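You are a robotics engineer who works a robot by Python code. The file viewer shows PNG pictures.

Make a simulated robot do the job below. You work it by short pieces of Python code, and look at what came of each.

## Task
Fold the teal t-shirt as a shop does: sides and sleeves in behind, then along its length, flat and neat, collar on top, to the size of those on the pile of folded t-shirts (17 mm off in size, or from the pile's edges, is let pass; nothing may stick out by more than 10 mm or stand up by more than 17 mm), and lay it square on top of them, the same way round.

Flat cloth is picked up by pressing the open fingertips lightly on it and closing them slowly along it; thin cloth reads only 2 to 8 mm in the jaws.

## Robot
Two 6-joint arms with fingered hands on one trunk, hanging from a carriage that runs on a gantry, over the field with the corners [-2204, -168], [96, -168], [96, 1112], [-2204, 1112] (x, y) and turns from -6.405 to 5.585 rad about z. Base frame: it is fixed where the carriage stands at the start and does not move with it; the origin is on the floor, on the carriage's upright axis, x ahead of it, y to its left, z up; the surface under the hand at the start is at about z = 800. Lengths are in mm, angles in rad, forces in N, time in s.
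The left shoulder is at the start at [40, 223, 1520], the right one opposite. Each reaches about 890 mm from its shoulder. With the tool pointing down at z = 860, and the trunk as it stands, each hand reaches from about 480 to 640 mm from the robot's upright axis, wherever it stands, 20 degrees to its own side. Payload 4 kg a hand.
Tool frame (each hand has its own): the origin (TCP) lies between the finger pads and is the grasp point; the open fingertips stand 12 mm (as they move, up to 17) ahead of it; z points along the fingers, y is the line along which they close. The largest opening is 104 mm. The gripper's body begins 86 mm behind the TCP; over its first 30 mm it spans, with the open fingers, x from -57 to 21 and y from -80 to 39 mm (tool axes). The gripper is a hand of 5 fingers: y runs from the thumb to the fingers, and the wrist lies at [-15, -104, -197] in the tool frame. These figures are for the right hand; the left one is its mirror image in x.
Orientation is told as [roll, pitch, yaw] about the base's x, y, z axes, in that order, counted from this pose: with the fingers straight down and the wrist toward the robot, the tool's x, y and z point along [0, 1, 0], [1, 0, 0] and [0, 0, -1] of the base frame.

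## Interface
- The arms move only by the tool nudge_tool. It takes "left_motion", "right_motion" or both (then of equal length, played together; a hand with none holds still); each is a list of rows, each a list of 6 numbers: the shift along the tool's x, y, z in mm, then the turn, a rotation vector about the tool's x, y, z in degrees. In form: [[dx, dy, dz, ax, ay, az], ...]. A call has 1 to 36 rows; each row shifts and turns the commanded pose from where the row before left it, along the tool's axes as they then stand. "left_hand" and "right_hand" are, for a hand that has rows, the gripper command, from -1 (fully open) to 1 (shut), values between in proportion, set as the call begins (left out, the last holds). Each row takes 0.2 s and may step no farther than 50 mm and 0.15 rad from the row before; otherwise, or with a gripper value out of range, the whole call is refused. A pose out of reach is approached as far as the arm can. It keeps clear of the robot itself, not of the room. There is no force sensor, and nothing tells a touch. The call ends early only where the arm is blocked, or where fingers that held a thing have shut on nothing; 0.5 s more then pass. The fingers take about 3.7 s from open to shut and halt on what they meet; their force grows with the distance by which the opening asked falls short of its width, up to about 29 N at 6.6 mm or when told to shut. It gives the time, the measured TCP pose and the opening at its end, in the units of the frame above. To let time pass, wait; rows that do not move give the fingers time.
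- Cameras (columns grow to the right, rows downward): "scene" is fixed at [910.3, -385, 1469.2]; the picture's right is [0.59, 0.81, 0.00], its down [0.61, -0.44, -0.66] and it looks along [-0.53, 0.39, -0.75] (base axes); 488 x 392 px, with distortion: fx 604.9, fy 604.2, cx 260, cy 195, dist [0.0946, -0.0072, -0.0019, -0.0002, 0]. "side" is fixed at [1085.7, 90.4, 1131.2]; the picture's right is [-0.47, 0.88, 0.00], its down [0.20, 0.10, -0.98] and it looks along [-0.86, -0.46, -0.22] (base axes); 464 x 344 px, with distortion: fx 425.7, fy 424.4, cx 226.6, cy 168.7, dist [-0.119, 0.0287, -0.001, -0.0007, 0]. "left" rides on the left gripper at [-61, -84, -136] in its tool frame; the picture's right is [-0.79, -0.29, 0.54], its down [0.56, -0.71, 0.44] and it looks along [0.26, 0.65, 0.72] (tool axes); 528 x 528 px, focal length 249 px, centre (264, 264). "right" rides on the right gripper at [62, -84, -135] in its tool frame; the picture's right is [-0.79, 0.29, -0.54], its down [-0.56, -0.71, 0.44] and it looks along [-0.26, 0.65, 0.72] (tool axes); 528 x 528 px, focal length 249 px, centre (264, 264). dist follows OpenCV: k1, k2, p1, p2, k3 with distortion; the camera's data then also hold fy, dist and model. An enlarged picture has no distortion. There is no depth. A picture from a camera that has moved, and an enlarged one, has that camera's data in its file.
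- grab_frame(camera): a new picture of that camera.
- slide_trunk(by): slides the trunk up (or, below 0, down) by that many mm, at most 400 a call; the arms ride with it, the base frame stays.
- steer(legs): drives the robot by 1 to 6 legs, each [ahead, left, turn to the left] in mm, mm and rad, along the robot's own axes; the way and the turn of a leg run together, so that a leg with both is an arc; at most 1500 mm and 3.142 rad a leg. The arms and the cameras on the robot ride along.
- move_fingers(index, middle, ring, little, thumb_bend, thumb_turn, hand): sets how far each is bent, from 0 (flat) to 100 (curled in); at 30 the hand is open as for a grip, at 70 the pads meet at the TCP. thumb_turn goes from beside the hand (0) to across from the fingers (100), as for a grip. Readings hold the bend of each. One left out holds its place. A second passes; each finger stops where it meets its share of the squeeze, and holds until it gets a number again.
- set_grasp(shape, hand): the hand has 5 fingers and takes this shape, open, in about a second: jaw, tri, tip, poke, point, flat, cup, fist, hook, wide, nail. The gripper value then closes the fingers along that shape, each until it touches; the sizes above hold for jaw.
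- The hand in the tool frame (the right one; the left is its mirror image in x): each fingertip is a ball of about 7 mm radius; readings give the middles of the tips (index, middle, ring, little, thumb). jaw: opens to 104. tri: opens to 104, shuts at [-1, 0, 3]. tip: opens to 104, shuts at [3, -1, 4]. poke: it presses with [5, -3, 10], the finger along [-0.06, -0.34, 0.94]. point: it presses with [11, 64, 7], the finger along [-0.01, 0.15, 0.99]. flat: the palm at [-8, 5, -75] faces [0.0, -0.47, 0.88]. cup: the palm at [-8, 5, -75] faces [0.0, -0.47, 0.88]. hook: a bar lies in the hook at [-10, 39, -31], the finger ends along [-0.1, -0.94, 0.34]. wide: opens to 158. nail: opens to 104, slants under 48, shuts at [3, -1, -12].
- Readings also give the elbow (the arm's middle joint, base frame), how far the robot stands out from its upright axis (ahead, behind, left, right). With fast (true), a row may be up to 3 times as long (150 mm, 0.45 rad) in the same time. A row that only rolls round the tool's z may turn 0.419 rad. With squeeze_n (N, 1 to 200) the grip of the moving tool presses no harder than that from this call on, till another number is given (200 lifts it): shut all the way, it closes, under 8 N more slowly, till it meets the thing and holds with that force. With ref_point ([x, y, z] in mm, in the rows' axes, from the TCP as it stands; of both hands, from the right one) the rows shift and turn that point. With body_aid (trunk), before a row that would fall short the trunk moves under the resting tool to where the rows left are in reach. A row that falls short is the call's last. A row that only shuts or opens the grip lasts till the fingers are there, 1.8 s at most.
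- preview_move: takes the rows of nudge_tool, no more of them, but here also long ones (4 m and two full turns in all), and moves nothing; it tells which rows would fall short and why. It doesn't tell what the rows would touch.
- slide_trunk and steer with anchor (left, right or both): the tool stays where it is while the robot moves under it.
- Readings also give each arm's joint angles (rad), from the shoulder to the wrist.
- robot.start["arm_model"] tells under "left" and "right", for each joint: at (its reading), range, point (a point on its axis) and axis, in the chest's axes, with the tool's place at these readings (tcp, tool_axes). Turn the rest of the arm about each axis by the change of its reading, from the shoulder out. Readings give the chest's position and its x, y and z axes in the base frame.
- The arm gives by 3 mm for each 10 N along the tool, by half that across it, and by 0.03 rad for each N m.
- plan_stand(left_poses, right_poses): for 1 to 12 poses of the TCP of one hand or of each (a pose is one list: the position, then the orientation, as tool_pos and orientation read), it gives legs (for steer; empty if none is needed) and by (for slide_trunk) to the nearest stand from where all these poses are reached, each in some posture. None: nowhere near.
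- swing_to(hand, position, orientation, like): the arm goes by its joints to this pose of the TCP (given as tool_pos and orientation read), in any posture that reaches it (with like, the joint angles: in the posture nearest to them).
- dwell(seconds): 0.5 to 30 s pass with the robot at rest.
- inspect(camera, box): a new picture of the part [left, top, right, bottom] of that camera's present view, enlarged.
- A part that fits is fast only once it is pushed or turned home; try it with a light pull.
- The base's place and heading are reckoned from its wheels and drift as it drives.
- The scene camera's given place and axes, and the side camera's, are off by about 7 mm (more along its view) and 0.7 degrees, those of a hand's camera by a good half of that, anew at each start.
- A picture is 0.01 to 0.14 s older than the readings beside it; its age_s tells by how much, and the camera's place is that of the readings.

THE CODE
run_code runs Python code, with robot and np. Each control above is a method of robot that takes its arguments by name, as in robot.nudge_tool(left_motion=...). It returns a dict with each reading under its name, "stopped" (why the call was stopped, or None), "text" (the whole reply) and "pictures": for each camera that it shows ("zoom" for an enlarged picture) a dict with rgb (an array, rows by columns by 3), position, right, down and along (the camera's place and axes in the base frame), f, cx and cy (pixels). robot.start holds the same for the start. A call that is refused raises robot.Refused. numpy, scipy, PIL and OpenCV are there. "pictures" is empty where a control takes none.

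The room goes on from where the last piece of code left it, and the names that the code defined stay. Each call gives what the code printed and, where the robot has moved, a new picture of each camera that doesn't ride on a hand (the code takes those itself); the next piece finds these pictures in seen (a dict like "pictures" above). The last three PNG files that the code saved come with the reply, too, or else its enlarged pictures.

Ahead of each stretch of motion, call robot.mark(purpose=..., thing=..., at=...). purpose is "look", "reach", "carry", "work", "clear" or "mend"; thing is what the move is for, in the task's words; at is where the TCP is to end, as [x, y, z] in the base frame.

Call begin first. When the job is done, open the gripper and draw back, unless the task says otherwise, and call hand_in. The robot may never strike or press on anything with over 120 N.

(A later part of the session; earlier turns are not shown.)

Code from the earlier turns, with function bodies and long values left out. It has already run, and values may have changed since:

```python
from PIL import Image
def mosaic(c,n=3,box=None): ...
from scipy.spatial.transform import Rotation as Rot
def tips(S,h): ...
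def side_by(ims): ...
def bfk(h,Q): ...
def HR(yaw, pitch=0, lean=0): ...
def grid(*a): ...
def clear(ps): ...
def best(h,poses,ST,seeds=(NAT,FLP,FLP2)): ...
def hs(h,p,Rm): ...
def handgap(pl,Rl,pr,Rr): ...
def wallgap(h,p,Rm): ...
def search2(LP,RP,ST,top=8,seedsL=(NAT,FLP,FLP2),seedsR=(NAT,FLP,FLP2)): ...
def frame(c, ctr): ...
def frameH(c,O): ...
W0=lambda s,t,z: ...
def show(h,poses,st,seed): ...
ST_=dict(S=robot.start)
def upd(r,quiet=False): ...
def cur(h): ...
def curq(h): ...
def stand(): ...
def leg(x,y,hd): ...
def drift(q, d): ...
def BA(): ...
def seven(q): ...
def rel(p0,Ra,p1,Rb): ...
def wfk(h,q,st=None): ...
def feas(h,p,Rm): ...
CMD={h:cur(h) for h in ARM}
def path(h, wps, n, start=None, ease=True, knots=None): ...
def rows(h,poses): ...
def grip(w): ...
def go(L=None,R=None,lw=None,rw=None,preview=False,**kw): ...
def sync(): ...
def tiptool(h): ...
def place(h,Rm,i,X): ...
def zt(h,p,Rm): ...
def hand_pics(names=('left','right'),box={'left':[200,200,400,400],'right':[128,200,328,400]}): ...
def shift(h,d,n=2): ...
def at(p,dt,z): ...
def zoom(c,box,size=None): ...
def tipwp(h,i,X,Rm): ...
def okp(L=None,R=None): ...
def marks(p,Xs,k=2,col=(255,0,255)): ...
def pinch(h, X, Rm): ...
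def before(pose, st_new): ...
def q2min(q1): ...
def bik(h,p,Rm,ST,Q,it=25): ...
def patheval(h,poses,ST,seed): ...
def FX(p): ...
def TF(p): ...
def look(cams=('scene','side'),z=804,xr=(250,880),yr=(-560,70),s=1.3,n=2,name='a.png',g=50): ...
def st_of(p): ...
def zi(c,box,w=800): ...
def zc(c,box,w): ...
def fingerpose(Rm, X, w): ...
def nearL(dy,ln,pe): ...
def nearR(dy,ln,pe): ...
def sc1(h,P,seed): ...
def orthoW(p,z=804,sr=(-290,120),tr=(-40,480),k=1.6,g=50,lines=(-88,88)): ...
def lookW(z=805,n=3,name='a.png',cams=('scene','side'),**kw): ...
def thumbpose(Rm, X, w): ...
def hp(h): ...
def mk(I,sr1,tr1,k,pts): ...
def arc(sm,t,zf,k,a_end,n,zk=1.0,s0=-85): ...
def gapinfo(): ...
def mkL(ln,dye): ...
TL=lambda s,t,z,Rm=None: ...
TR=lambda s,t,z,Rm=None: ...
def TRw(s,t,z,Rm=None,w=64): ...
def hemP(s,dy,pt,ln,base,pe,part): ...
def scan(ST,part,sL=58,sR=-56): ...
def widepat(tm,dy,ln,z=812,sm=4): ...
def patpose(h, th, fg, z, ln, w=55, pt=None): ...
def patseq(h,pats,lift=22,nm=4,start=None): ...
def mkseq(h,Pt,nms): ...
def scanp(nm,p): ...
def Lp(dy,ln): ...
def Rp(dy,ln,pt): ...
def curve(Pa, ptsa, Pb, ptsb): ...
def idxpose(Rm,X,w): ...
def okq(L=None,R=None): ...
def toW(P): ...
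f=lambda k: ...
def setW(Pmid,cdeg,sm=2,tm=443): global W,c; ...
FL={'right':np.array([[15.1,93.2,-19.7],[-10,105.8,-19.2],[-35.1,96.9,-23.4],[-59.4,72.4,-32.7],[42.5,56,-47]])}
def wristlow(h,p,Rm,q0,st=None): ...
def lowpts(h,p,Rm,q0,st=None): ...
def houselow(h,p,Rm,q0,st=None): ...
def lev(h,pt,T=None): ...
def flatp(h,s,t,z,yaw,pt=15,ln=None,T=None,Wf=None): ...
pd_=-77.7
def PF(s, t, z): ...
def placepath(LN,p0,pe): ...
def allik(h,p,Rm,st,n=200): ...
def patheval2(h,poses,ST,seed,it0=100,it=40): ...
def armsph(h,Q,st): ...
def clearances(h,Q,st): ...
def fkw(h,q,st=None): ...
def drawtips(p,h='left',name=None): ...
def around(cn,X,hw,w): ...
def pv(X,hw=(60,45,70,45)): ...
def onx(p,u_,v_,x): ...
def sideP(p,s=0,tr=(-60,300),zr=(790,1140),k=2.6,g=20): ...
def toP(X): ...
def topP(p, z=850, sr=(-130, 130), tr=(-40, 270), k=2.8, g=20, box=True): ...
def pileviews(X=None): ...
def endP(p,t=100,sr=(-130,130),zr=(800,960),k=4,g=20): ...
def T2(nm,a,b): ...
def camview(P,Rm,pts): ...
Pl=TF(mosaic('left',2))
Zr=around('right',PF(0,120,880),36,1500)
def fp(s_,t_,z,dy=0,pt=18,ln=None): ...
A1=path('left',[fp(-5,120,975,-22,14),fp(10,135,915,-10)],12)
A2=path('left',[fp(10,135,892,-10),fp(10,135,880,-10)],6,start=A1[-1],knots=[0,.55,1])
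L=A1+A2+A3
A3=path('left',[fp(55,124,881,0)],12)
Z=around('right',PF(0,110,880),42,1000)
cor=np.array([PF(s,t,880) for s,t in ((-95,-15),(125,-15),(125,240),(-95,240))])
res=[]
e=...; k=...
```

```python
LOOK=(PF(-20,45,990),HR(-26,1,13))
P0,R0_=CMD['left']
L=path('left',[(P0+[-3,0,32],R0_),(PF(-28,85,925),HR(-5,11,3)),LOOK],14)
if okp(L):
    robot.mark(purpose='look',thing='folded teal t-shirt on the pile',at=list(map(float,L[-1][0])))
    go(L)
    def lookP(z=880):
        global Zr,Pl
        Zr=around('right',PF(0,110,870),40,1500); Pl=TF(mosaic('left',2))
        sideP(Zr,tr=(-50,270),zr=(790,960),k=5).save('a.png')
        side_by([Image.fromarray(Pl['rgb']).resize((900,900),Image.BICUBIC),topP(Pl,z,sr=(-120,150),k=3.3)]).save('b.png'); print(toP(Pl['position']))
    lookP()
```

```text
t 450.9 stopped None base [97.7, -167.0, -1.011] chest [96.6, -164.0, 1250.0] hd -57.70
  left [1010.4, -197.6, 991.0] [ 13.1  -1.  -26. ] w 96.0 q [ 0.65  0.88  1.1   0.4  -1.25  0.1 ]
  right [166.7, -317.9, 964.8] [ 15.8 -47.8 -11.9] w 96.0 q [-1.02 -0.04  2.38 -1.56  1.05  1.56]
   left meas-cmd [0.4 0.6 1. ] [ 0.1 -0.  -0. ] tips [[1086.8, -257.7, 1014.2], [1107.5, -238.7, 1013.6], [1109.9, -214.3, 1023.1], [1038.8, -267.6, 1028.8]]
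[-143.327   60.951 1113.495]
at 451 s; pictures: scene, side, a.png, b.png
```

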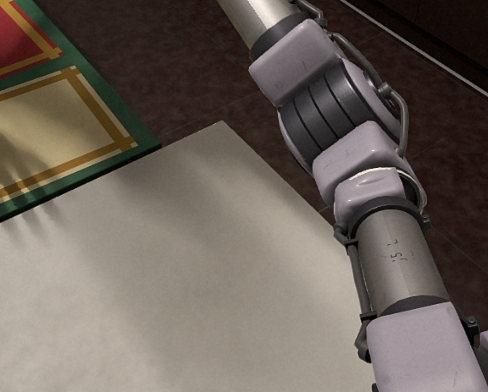

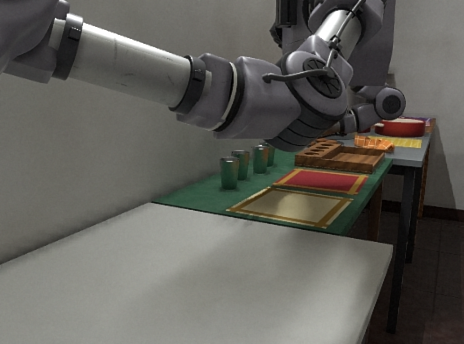

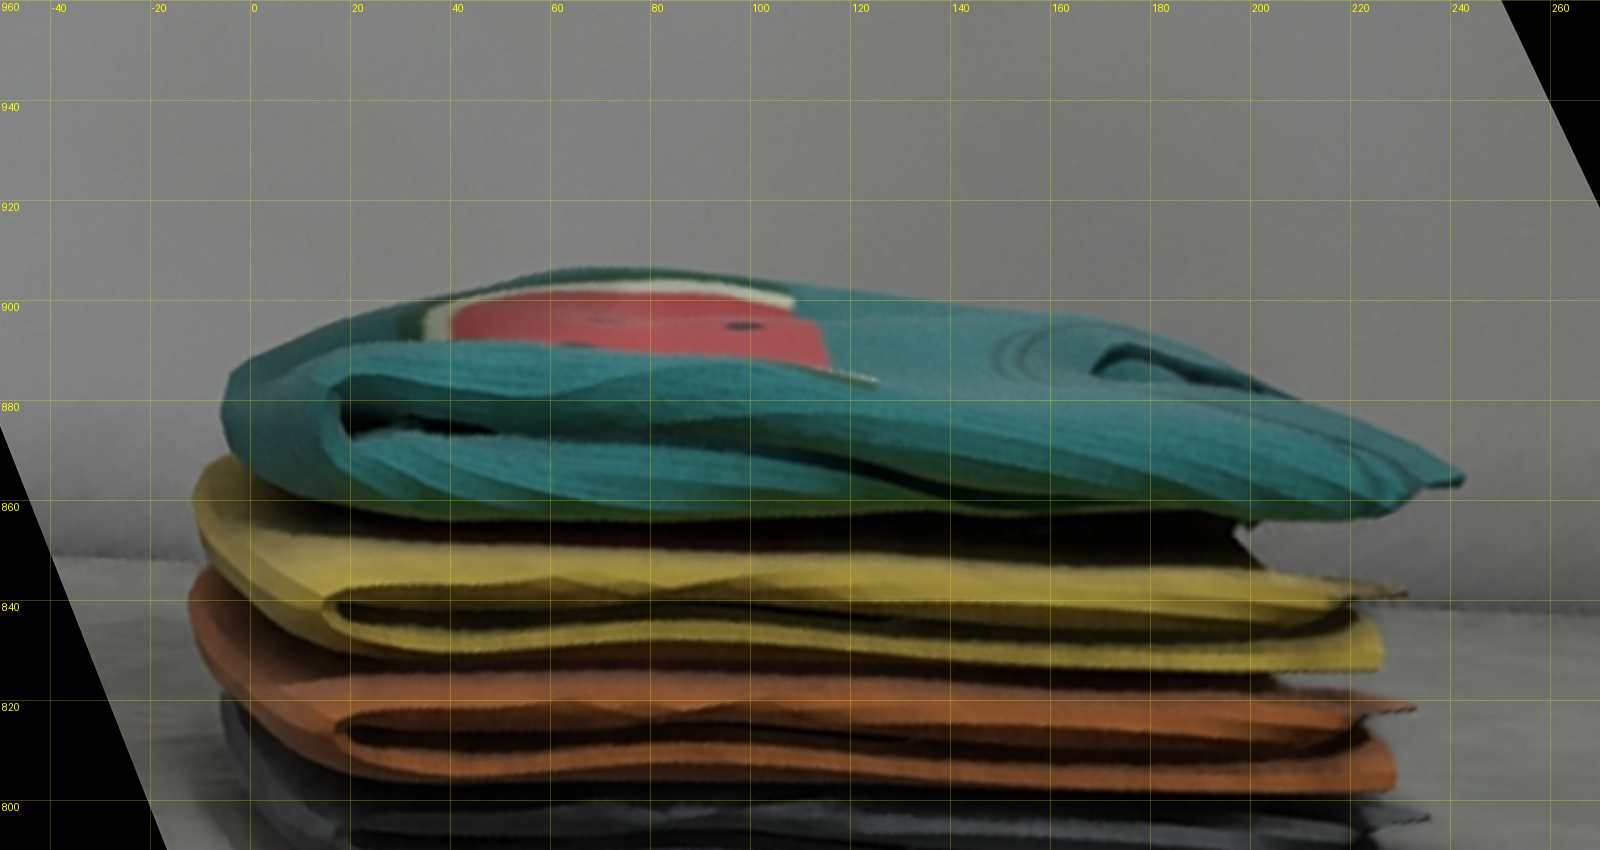

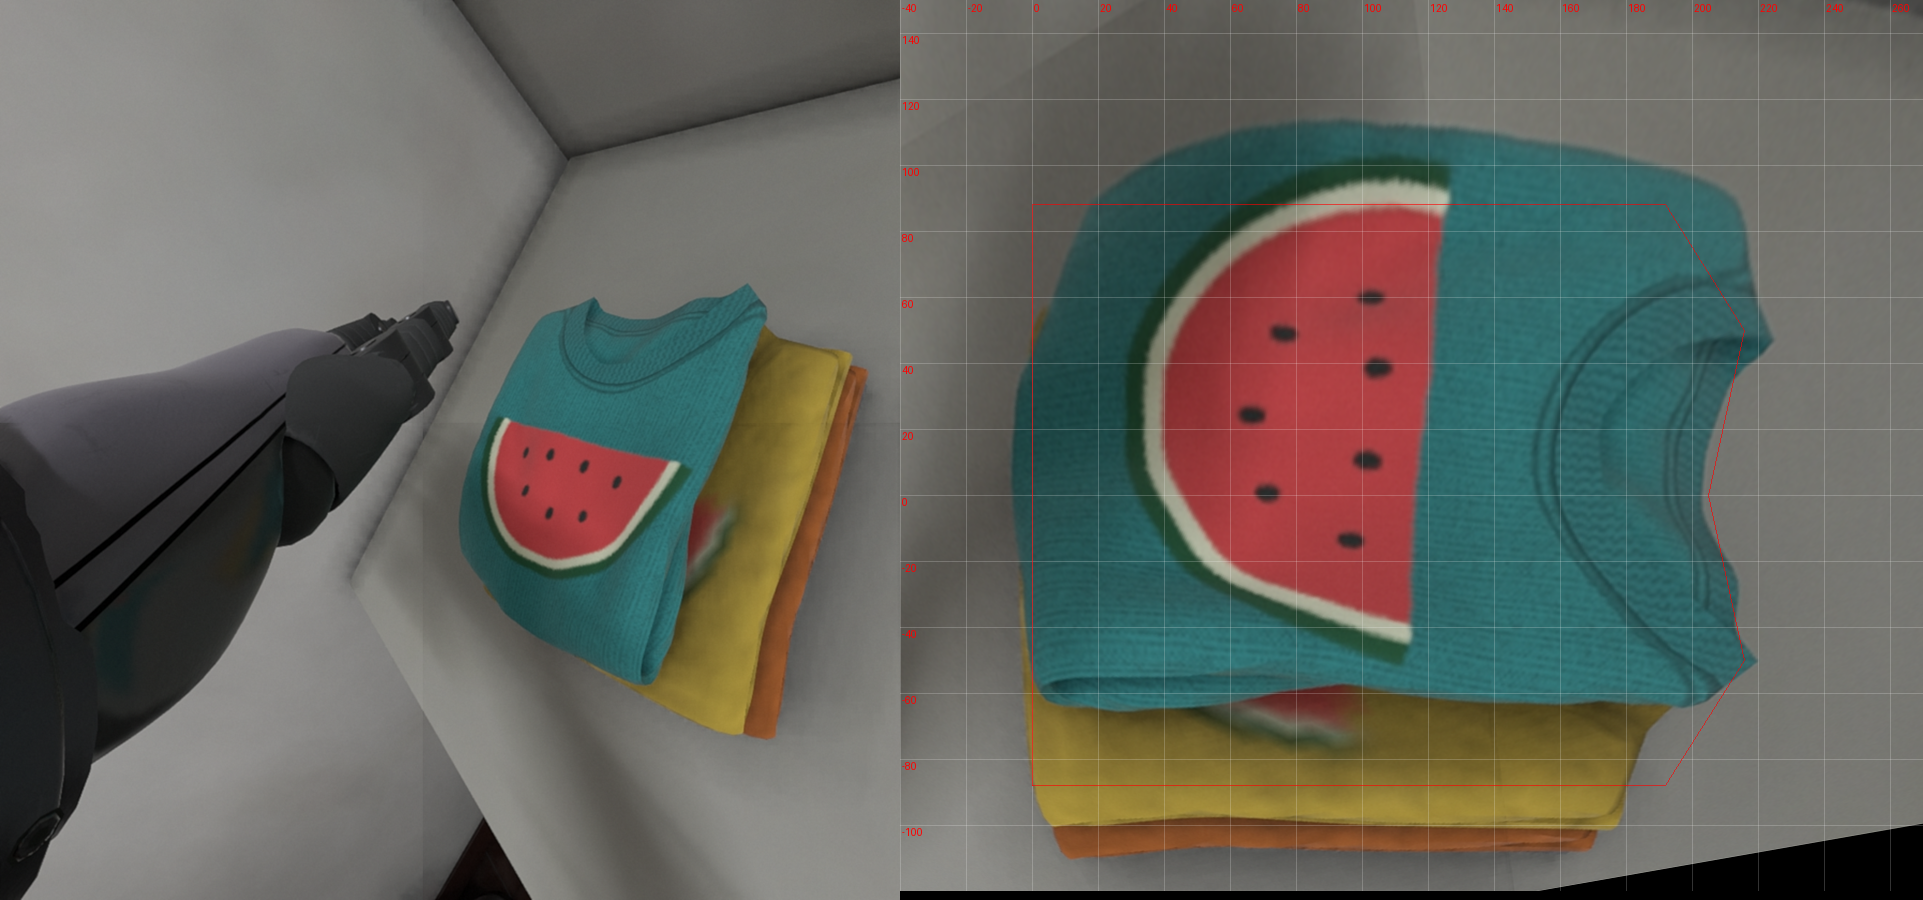

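```python
A1=path('left',[fp(25,100,950,-14,13),fp(22,110,915,-6)],11)
A2=path('left',[fp(22,110,893,-6),fp(22,110,878.5,-6)],6,start=A1[-1],knots=[0,.55,1])
A3=path('left',[fp(76,108,878.5,-3)],13,start=A2[-1])
L=A1+A2+A3
e=patheval2('left',L,[stand()],curq('left')); print(e['score'],e['dq'],e['Q'][-1].round(2))
if e['score'][0]>0.5 and okp(L):
    robot.mark(purpose='mend',thing='far side of the teal t-shirt, rolled under on the pile',at=list(map(float,L[-1][0])))
    go(L); print(toP(tips(ST_['S'],'left')).round(1).tolist())
    Z=around('right',PF(0,110,880),42,1000); sideP(Z,tr=(-50,270),zr=(790,960),k=5).save('a.png')
    Image.fromarray(zc('left',[60,120,420,480],1000)['rgb']).save('b.png')
```

```text
[1.281] [0.134] [[ 0.69  0.55  0.5  -0.46 -0.63  1.25]]
t 457.2 stopped None base [97.7, -167.0, -1.011] chest [96.4, -164.0, 1250.0] hd -57.70
  left [1024.9, -265.0, 830.3] [ -4.2 -18.4   9.1] w 96.0 q [ 0.69  0.56  0.51 -0.46 -0.64  1.25]
  right [166.4, -318.0, 964.8] [ 15.8 -47.8 -11.9] w 96.0 q [-1.02 -0.04  2.38 -1.56  1.05  1.56]
   left meas-cmd [0.1 0.9 1.5] [ 0.4 -0.3 -0.1] tips [[1108.0, -265.0, 885.8], [1117.0, -238.7, 882.4], [1103.0, -215.2, 880.5], [1068.5, -295.7, 895.8]]
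[[61.5, 131.1, 885.8], [75.9, 107.4, 882.4], [67.2, 81.4, 880.5], [44.6, 55.4, 884.2], [16.3, 152.7, 895.8]]
at 458 s; pictures: scene, side, a.png, b.png
```

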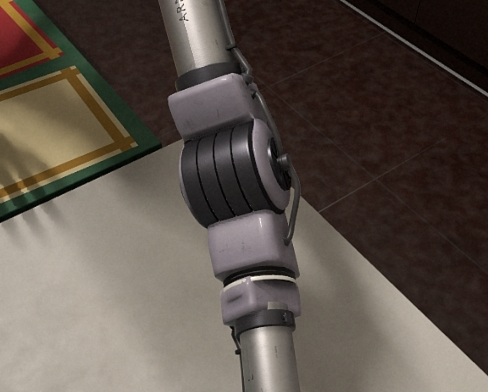

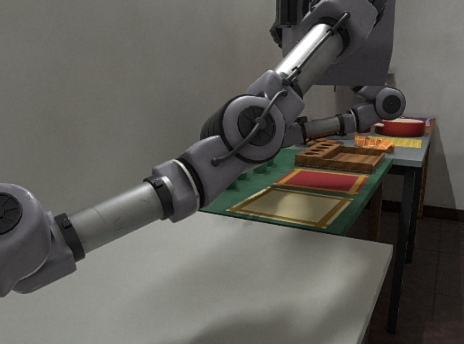

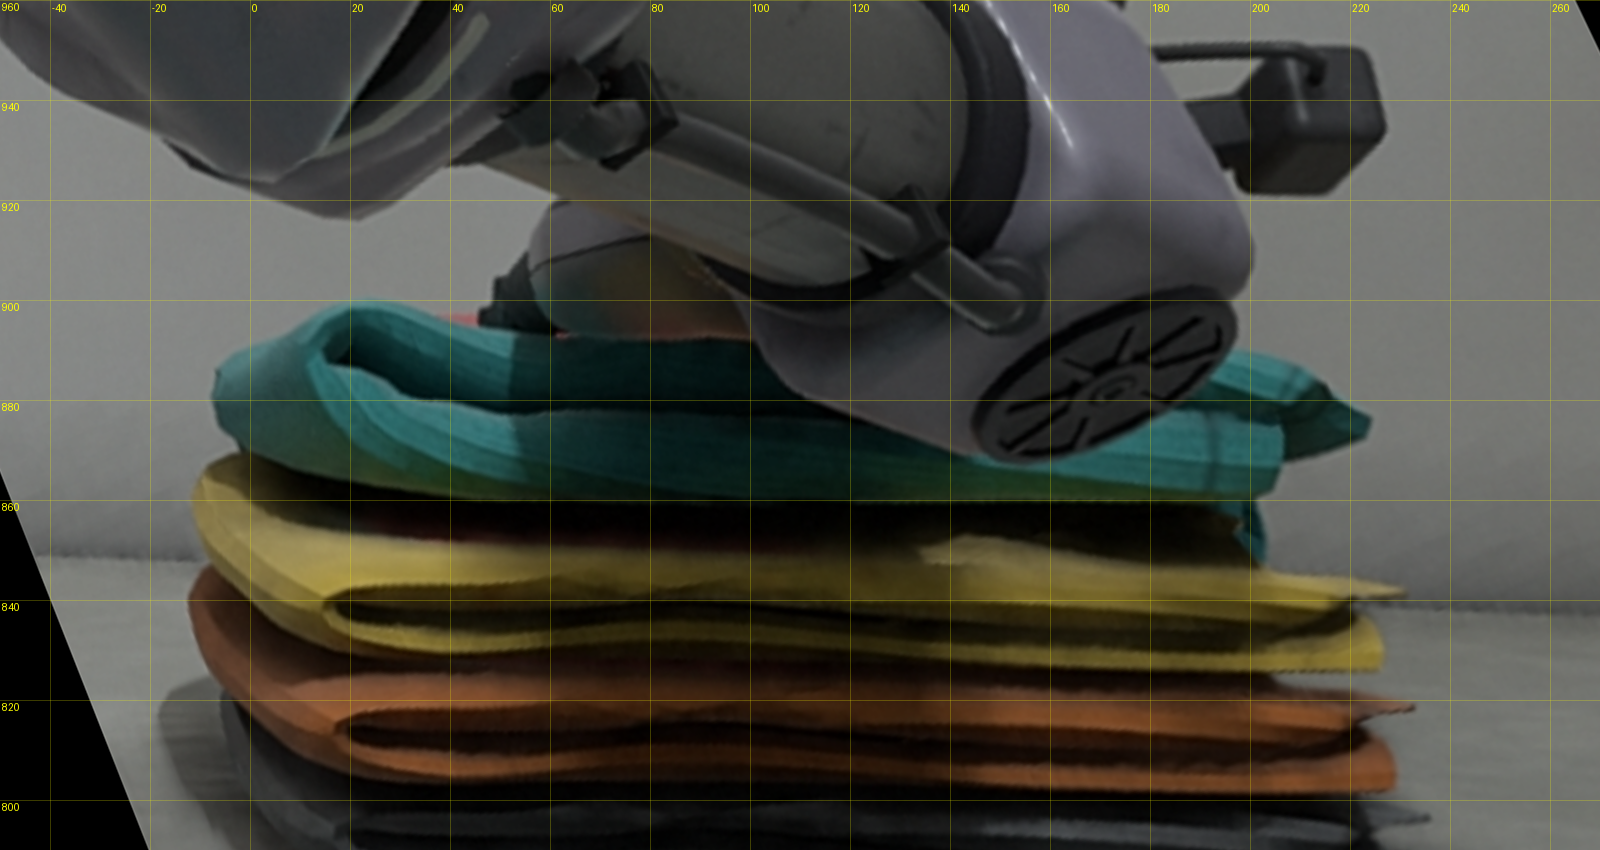

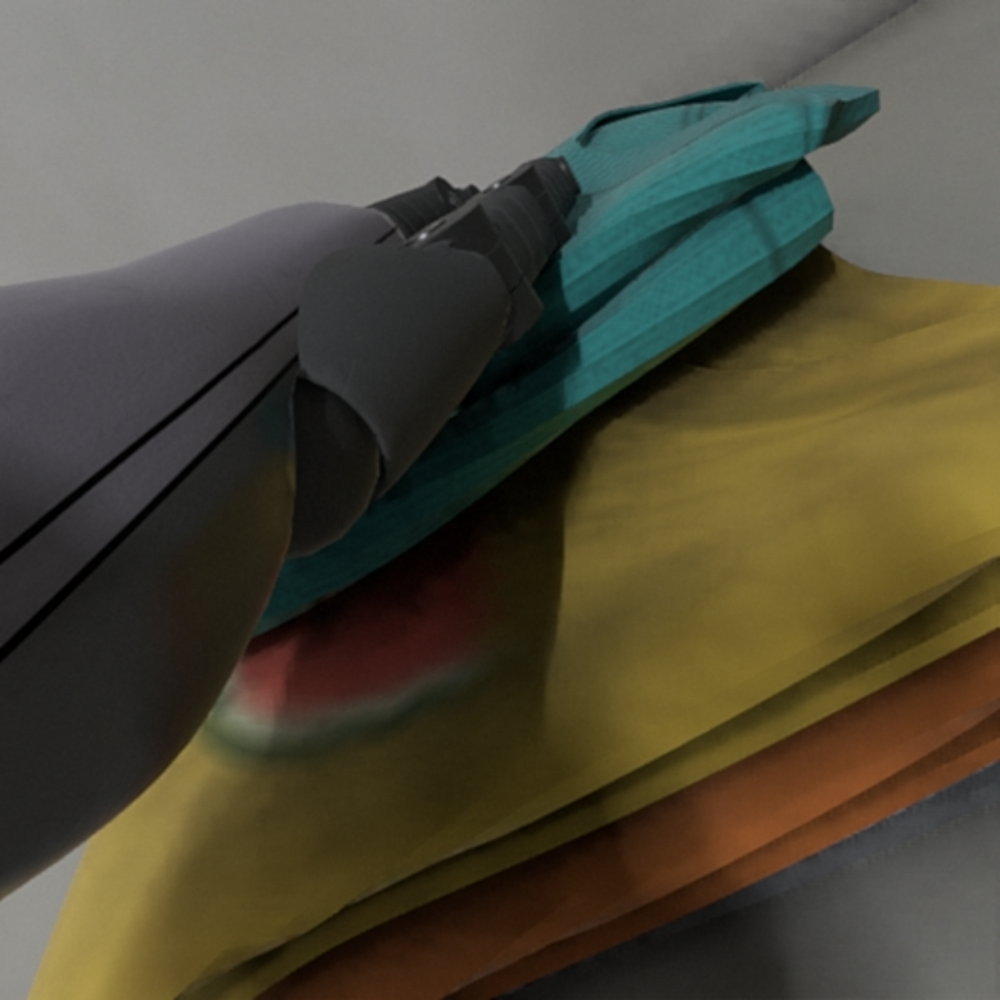

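```python
A3=path('left',[fp(30,108,878.5,-3)],11)
robot.mark(purpose='mend',thing='far side of the teal t-shirt, combed out over the pile edge',at=list(map(float,A3[-1][0])))
go(A3); print(toP(tips(ST_['S'],'left')).round(1).tolist())
Z=around('right',PF(0,110,880),42,1000); sideP(Z,tr=(-50,270),zr=(790,960),k=5).save('a.png')
Q_=zc('left',[60,120,420,480],1000); side_by([Image.fromarray(Q_['rgb']),topP(Q_,872,sr=(-120,150),k=3.3)]).save('b.png'); print(toP(Q_['position']))
```

```text
t 460.5 stopped None base [97.7, -167.0, -1.011] chest [96.6, -164.0, 1250.0] hd -57.71
  left [980.8, -274.9, 829.8] [ -4.2 -18.2   9.1] w 96.0 q [ 0.48  0.54  0.89 -0.38 -0.85  1.24]
  right [166.7, -317.9, 964.8] [ 15.8 -47.8 -11.9] w 96.0 q [-1.02 -0.04  2.38 -1.56  1.05  1.56]
   left meas-cmd [0.9 0.8 1. ] [ 0.3 -0.2 -0.1] tips [[1064.1, -274.9, 885.0], [1073.3, -248.5, 880.4], [1060.6, -223.9, 881.7], [1024.6, -305.6, 895.2]]
[[16.5, 131.4, 885.0], [31.1, 107.6, 880.4], [23.9, 80.9, 881.7], [-0.4, 55.7, 883.5], [-28.7, 153.0, 895.2]]
[-193.401  155.498  940.94 ]
at 460 s; pictures: scene, side, a.png
```

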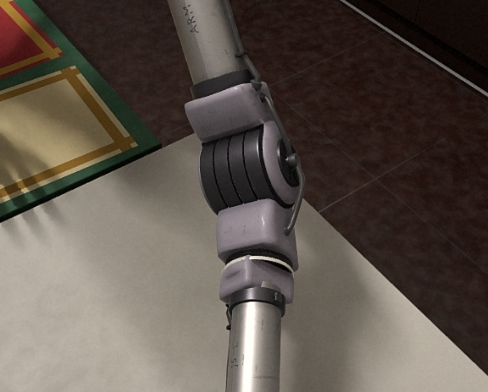

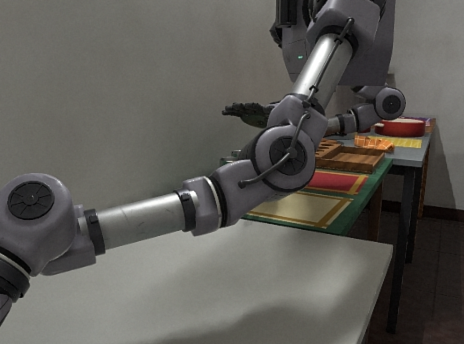

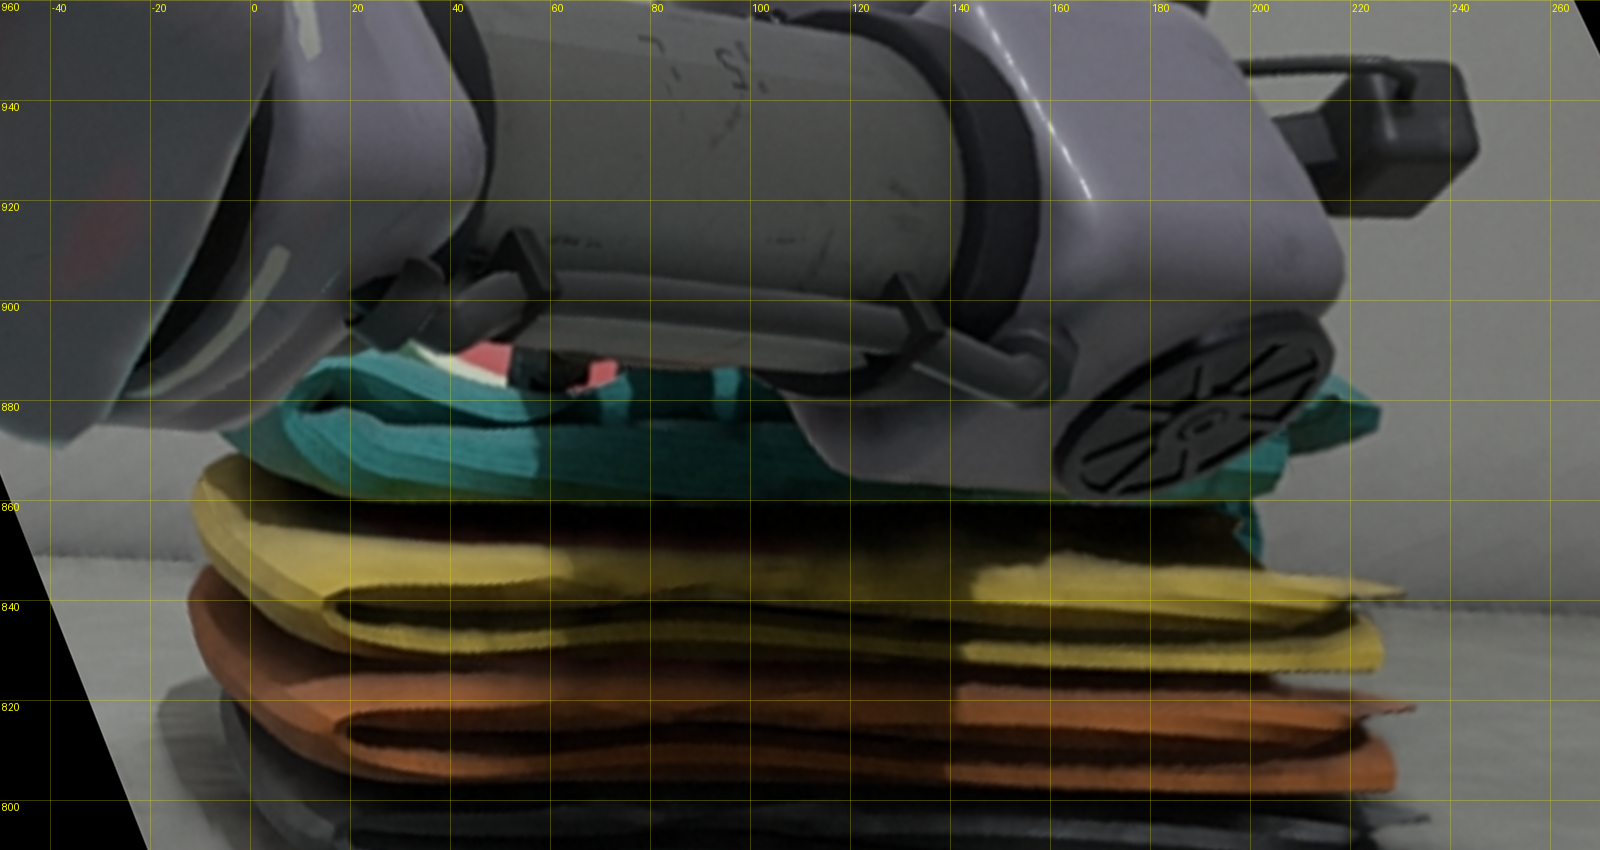

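```python
Q_=zc('left',[60,120,420,480],1000); I1=side_by([Image.fromarray(Q_['rgb']),topP(Q_,872,sr=(-120,150),k=3.3)]); I1.save('c.png')
```

```text
at 460 s; pictures: none, as the robot has not moved
```

```python
pl=robot.grab_frame(camera='left')['pictures']['left']
pr=robot.grab_frame(camera='right')['pictures']['right']
from PIL import Image
Image.fromarray(pl['rgb']).resize((1056,1056)).save('n1.png')
Image.fromarray(pr['rgb']).resize((1056,1056)).save('n2.png')
```

```text
at 460 s; pictures: n1.png, n2.png
```

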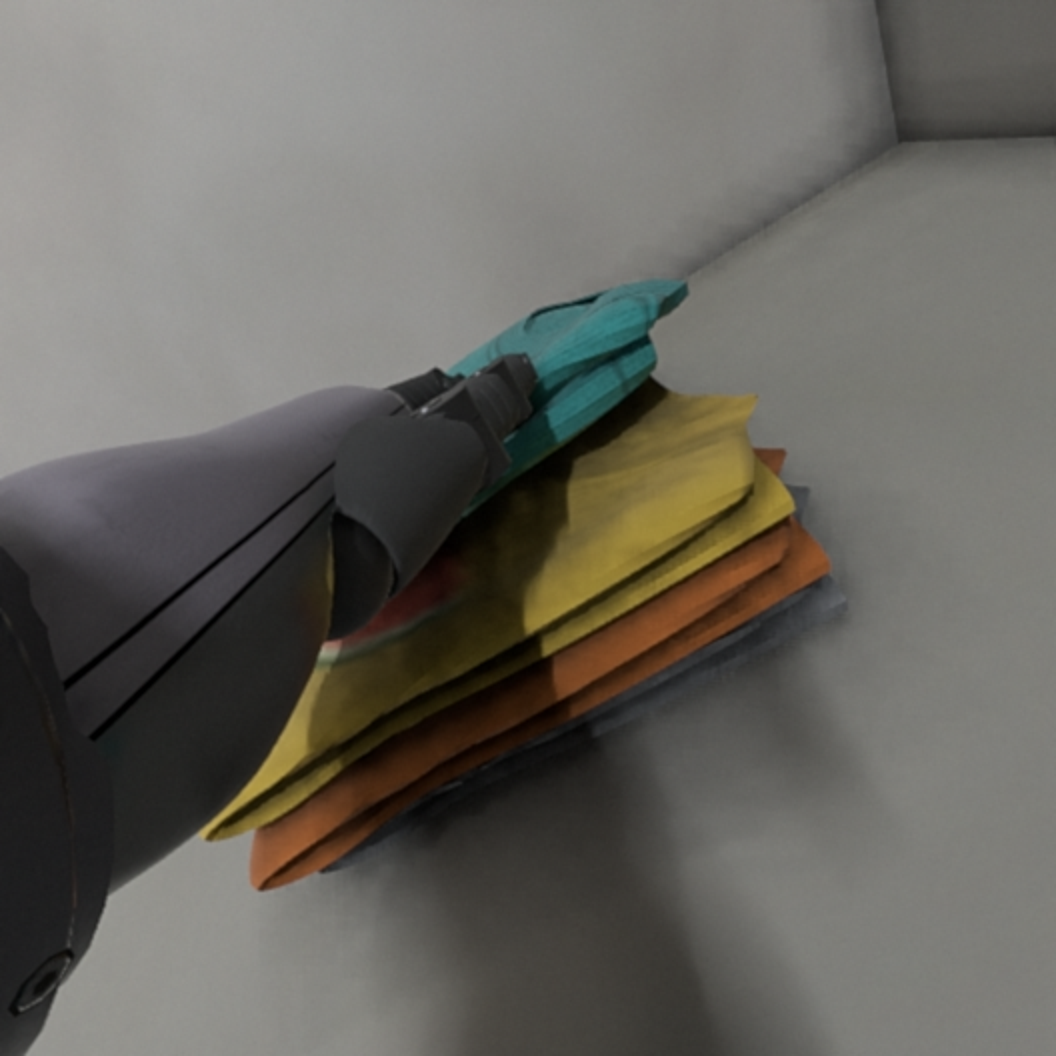

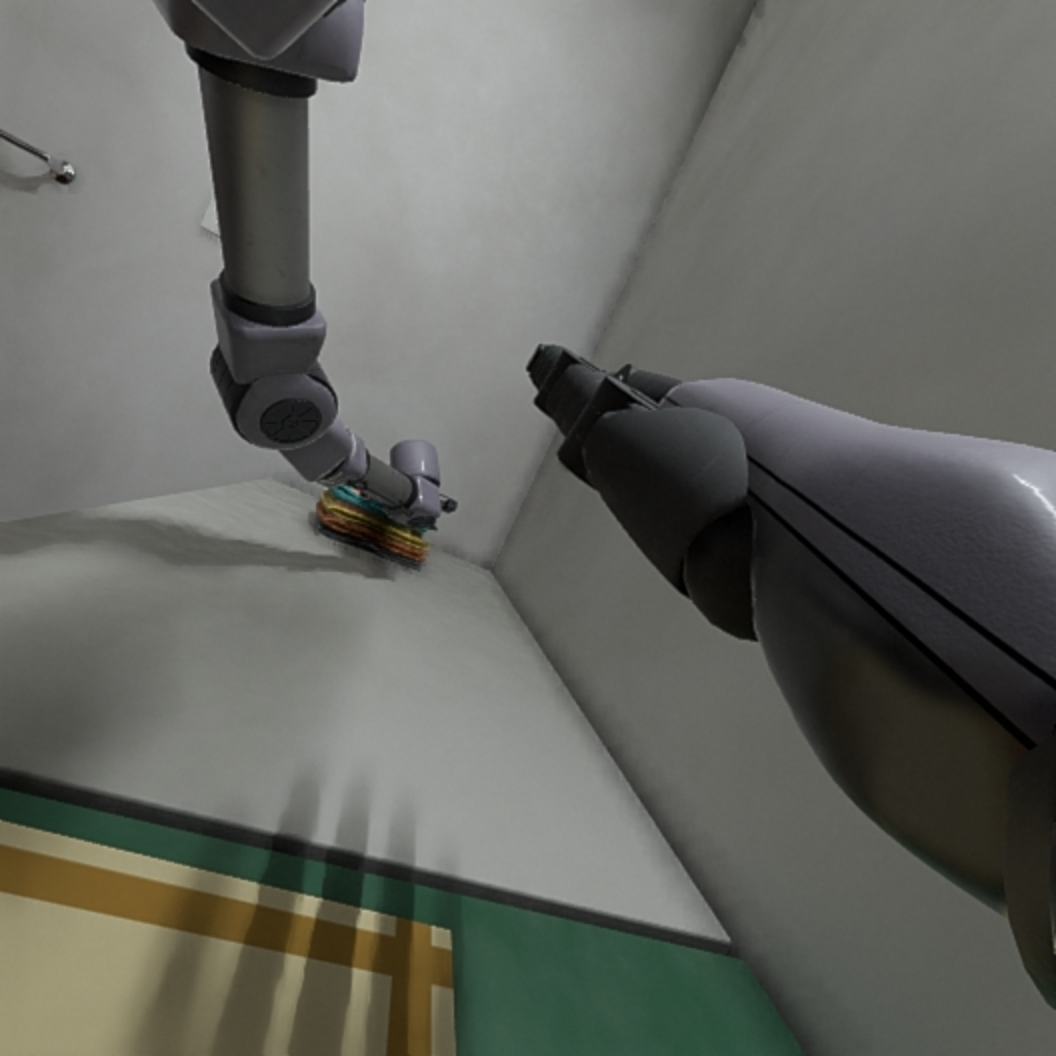

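```python
Q_=zc('left',[170,110,390,330],1000)
Image.fromarray(Q_['rgb']).save('n1.png')
Pl=TF(mosaic('left',2))
topP(Pl,868,sr=(-120,150),k=3.3).save('n2.png')
Zr=around('right',PF(0,110,870),40,1500)
sideP(Zr,tr=(-50,270),zr=(790,960),k=4).save('n3.png')
print(toP(Pl['position']))
r=ST_['S'] if isinstance(ST_['S'],dict) else None
print([toP(x).round(1) for x in tips(r,'left')])
```

```text
[-193.401  155.498  940.94 ]
[array([ 16.5, 131.4, 885. ]), array([ 31.1, 107.6, 880.4]), array([ 23.9,  80.9, 881.7]), array([ -0.4,  55.7, 883.5]), array([-28.7, 153. , 895.2])]
at 460 s; pictures: n1.png, n2.png, n3.png
```

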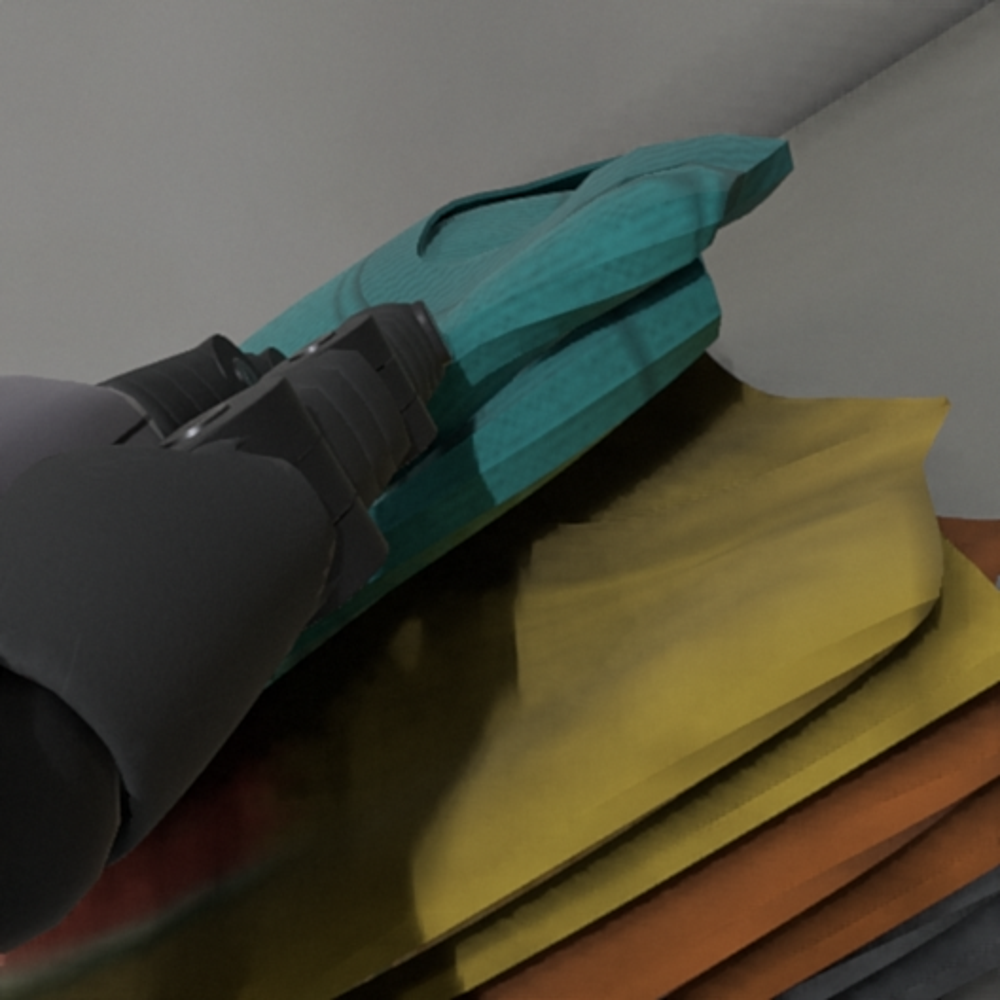

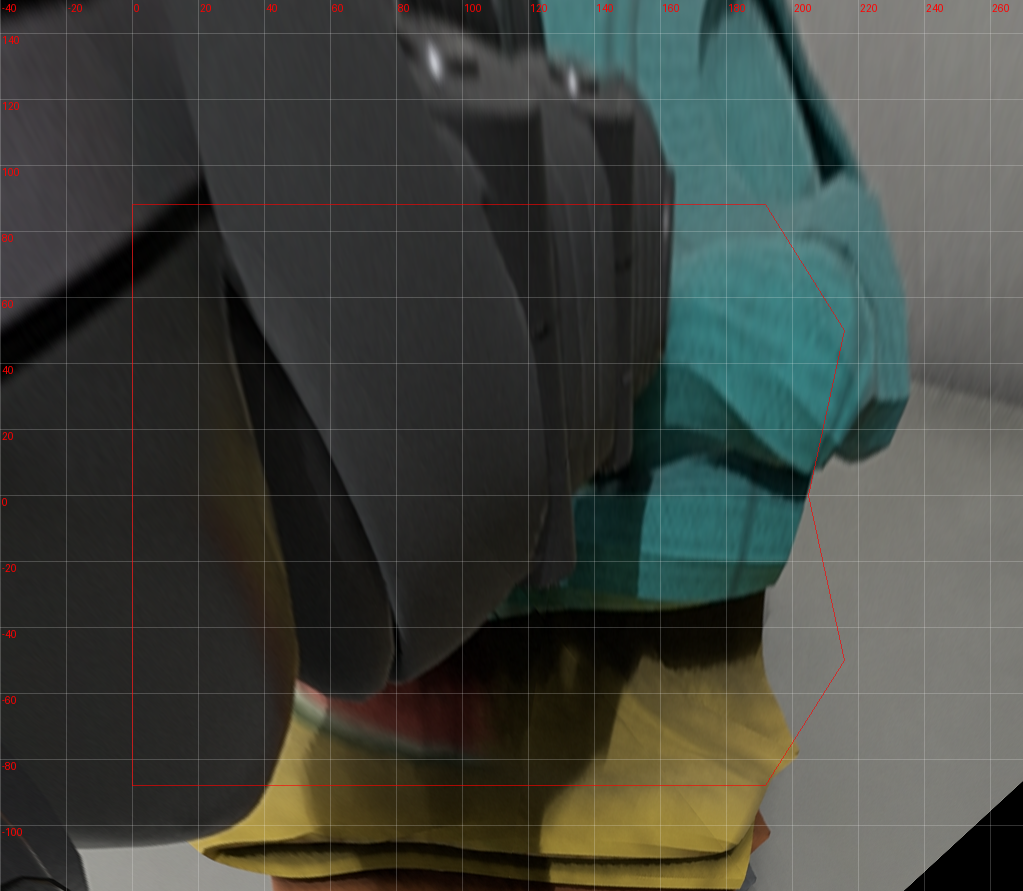

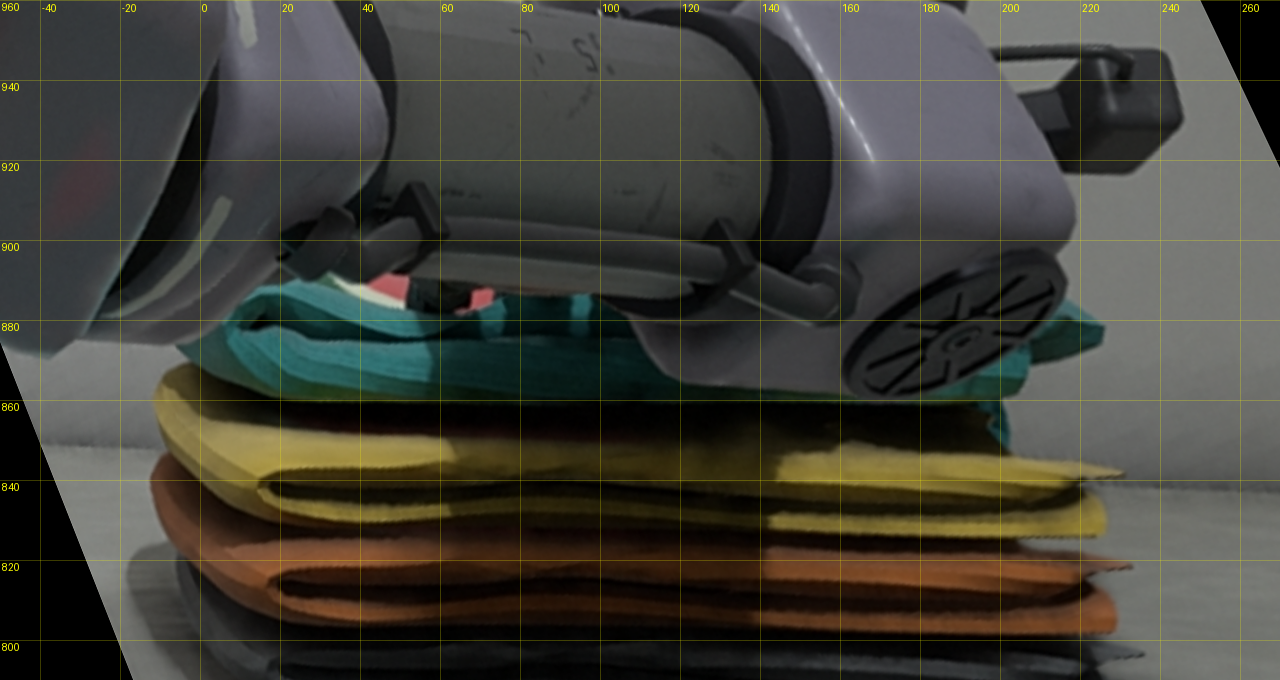

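```python
print(toP(CMD['left'][0]), toP(cur('left')[0]))
a=fp(26,108,877.3,-3); b=fp(-10,108,877.3,-3)
Pth=path('left',[a],2)+path('left',[b],14,start=a)
if okp(L=Pth):
    robot.mark(purpose='mend',thing='teal t-shirt',at=list(b[0]))
    r=go(L=Pth)
    print([toP(x).round(1) for x in tips(r,'left')])
def chk(z=868):
    global Pl,Zr,Q_
    Pl=TF(mosaic('left',2))
    side_by([Image.fromarray(Pl['rgb'][150:850,200:900]).resize((900,900),Image.BICUBIC),topP(Pl,z,sr=(-120,150),k=3.3)]).save('n1.png')
    Zr=around('right',PF(0,110,870),40,1500)
    sideP(Zr,tr=(-50,270),zr=(790,960),k=4).save('n2.png')
    print(toP(Pl['position']))
chk()
```

```text
[-65.974 114.315 828.786] [-64.908 113.682 829.8  ]
t 464.2 stopped None base [97.7, -167.0, -1.011] chest [96.8, -164.0, 1250.0] hd -57.70
  left [941.9, -283.8, 828.7] [ -4.2 -18.3   9.1] w 96.0 q [ 0.36  0.51  1.1  -0.39 -0.97  1.26]
  right [166.9, -318.0, 964.8] [ 15.8 -47.8 -11.8] w 96.0 q [-1.02 -0.04  2.38 -1.56  1.05  1.56]
   left meas-cmd [1.1 0.5 1.1] [ 0.3 -0.2 -0.1] tips [[1025.9, -283.5, 882.2], [1033.7, -257.4, 880.0], [1021.6, -232.8, 880.6], [985.6, -314.5, 894.2]]
[array([-22.7, 131.7, 882.2]), array([ -9.5, 107.9, 880. ]), array([-16.1,  81.3, 880.6]), array([-40.4,  56.1, 882.5]), array([-68.6, 153.4, 894.2])]
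[-233.512  155.863  939.533]
at 464 s; pictures: scene, side, n1.png, n2.png
```

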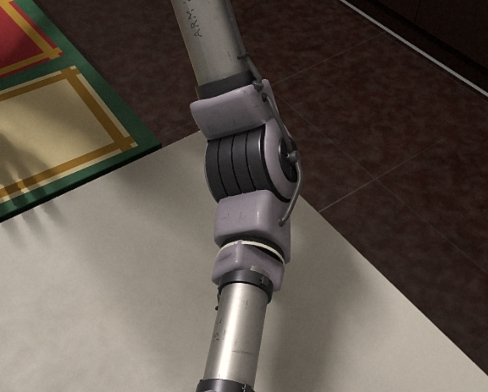

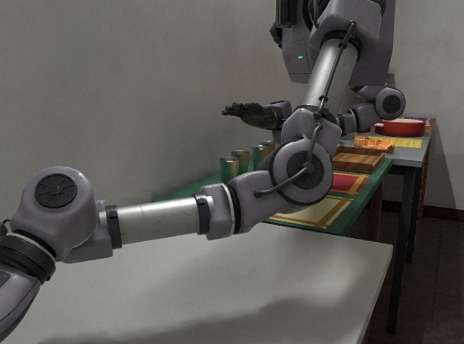

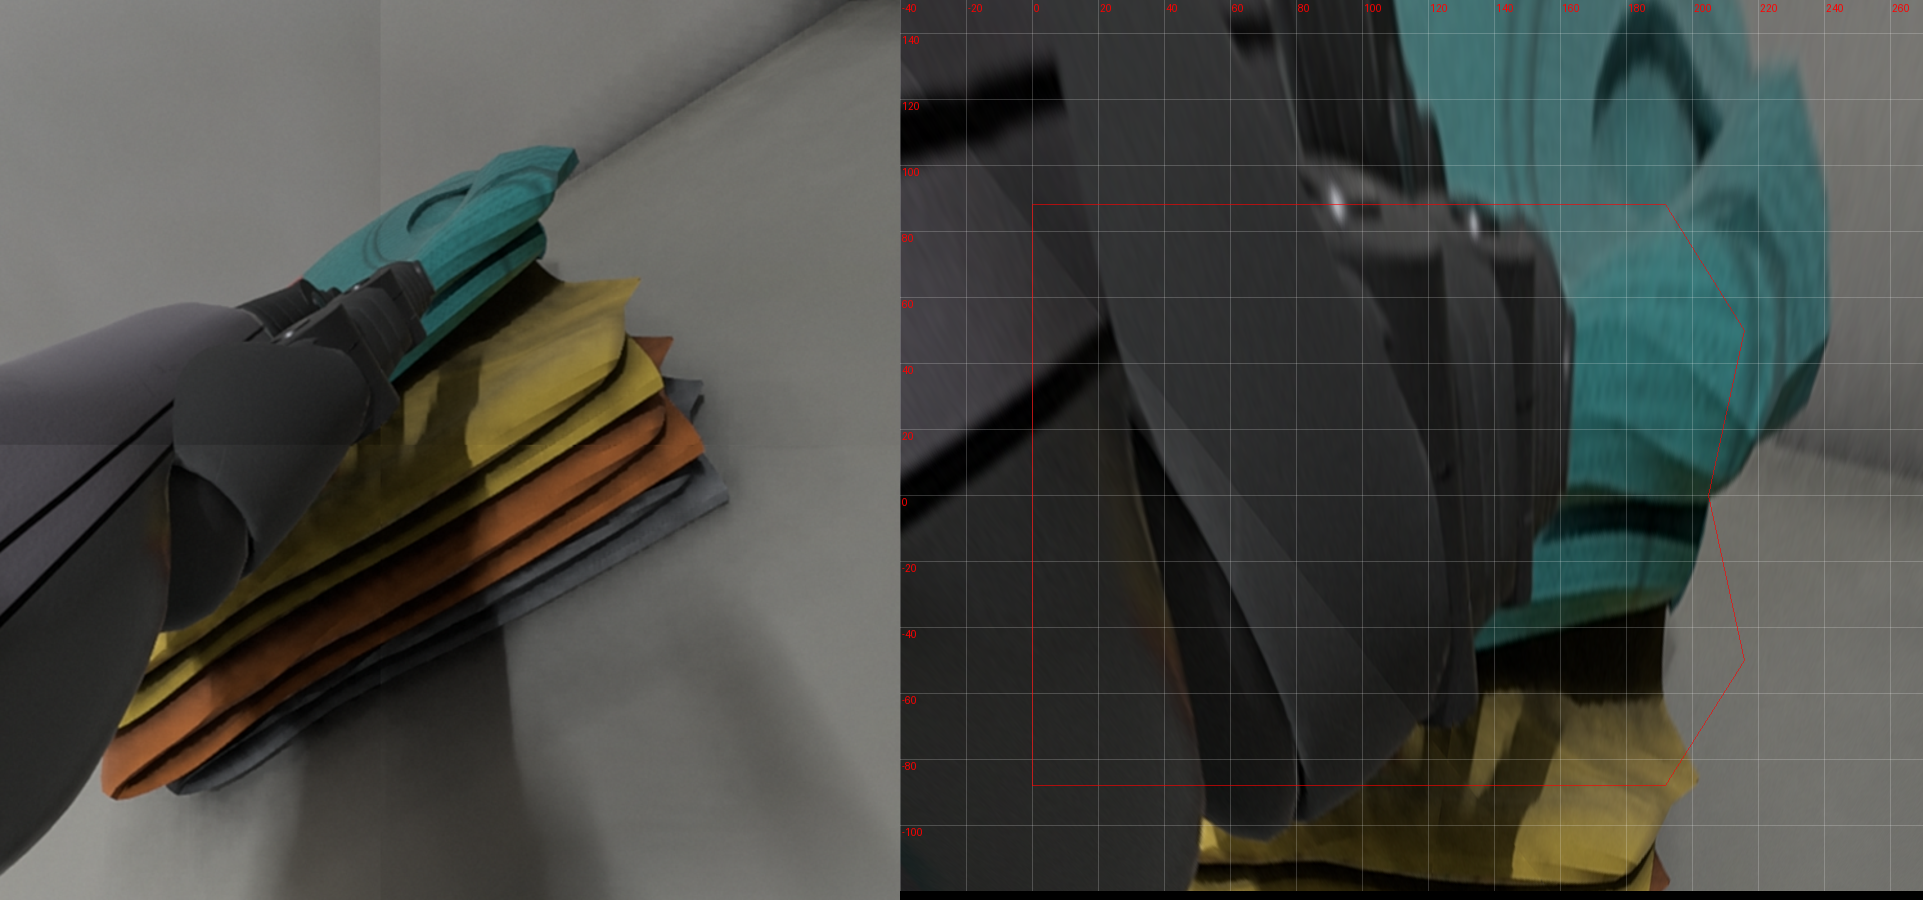

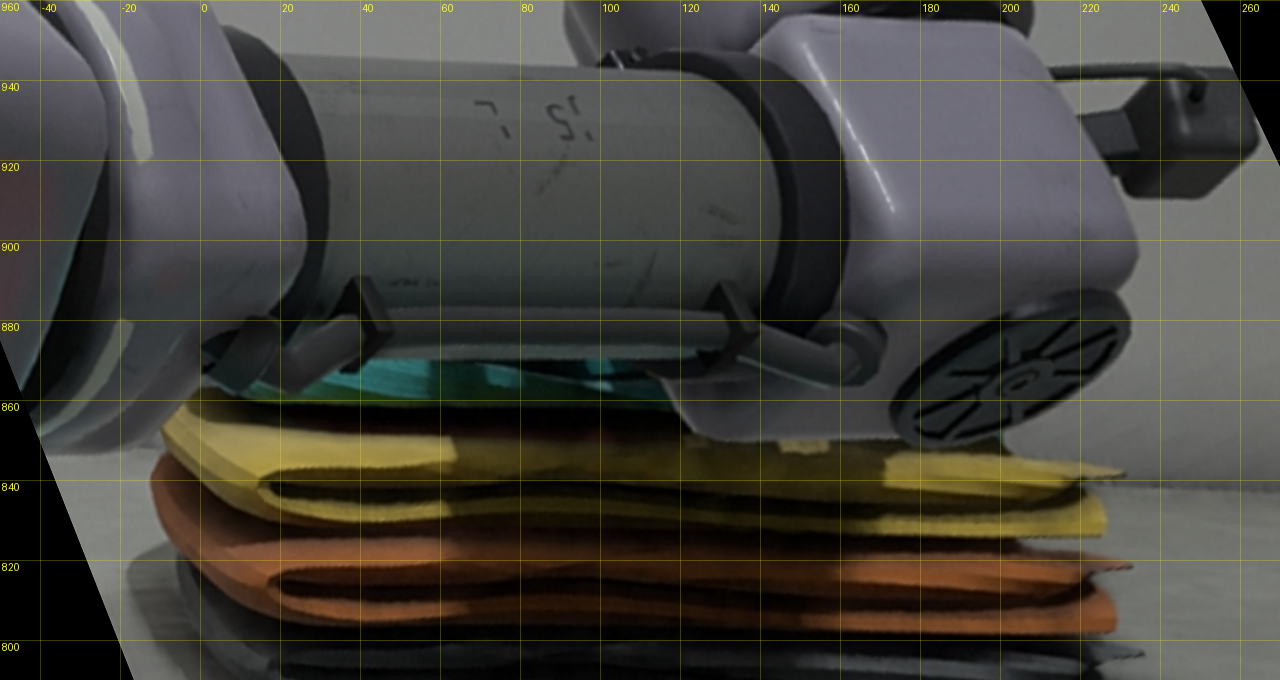

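```python
print(toP(LOOK[0]),Rot.from_matrix(LOOK[1]).as_quat())
a=fp(-10,108,900,-3)
Pth=path('left',[a,LOOK],14)
print(okp(L=Pth))
```

```text
[-20.  45. 990.] [ 0.842  0.527  0.101 -0.053]
True
at 464 s; pictures: scene, side
```

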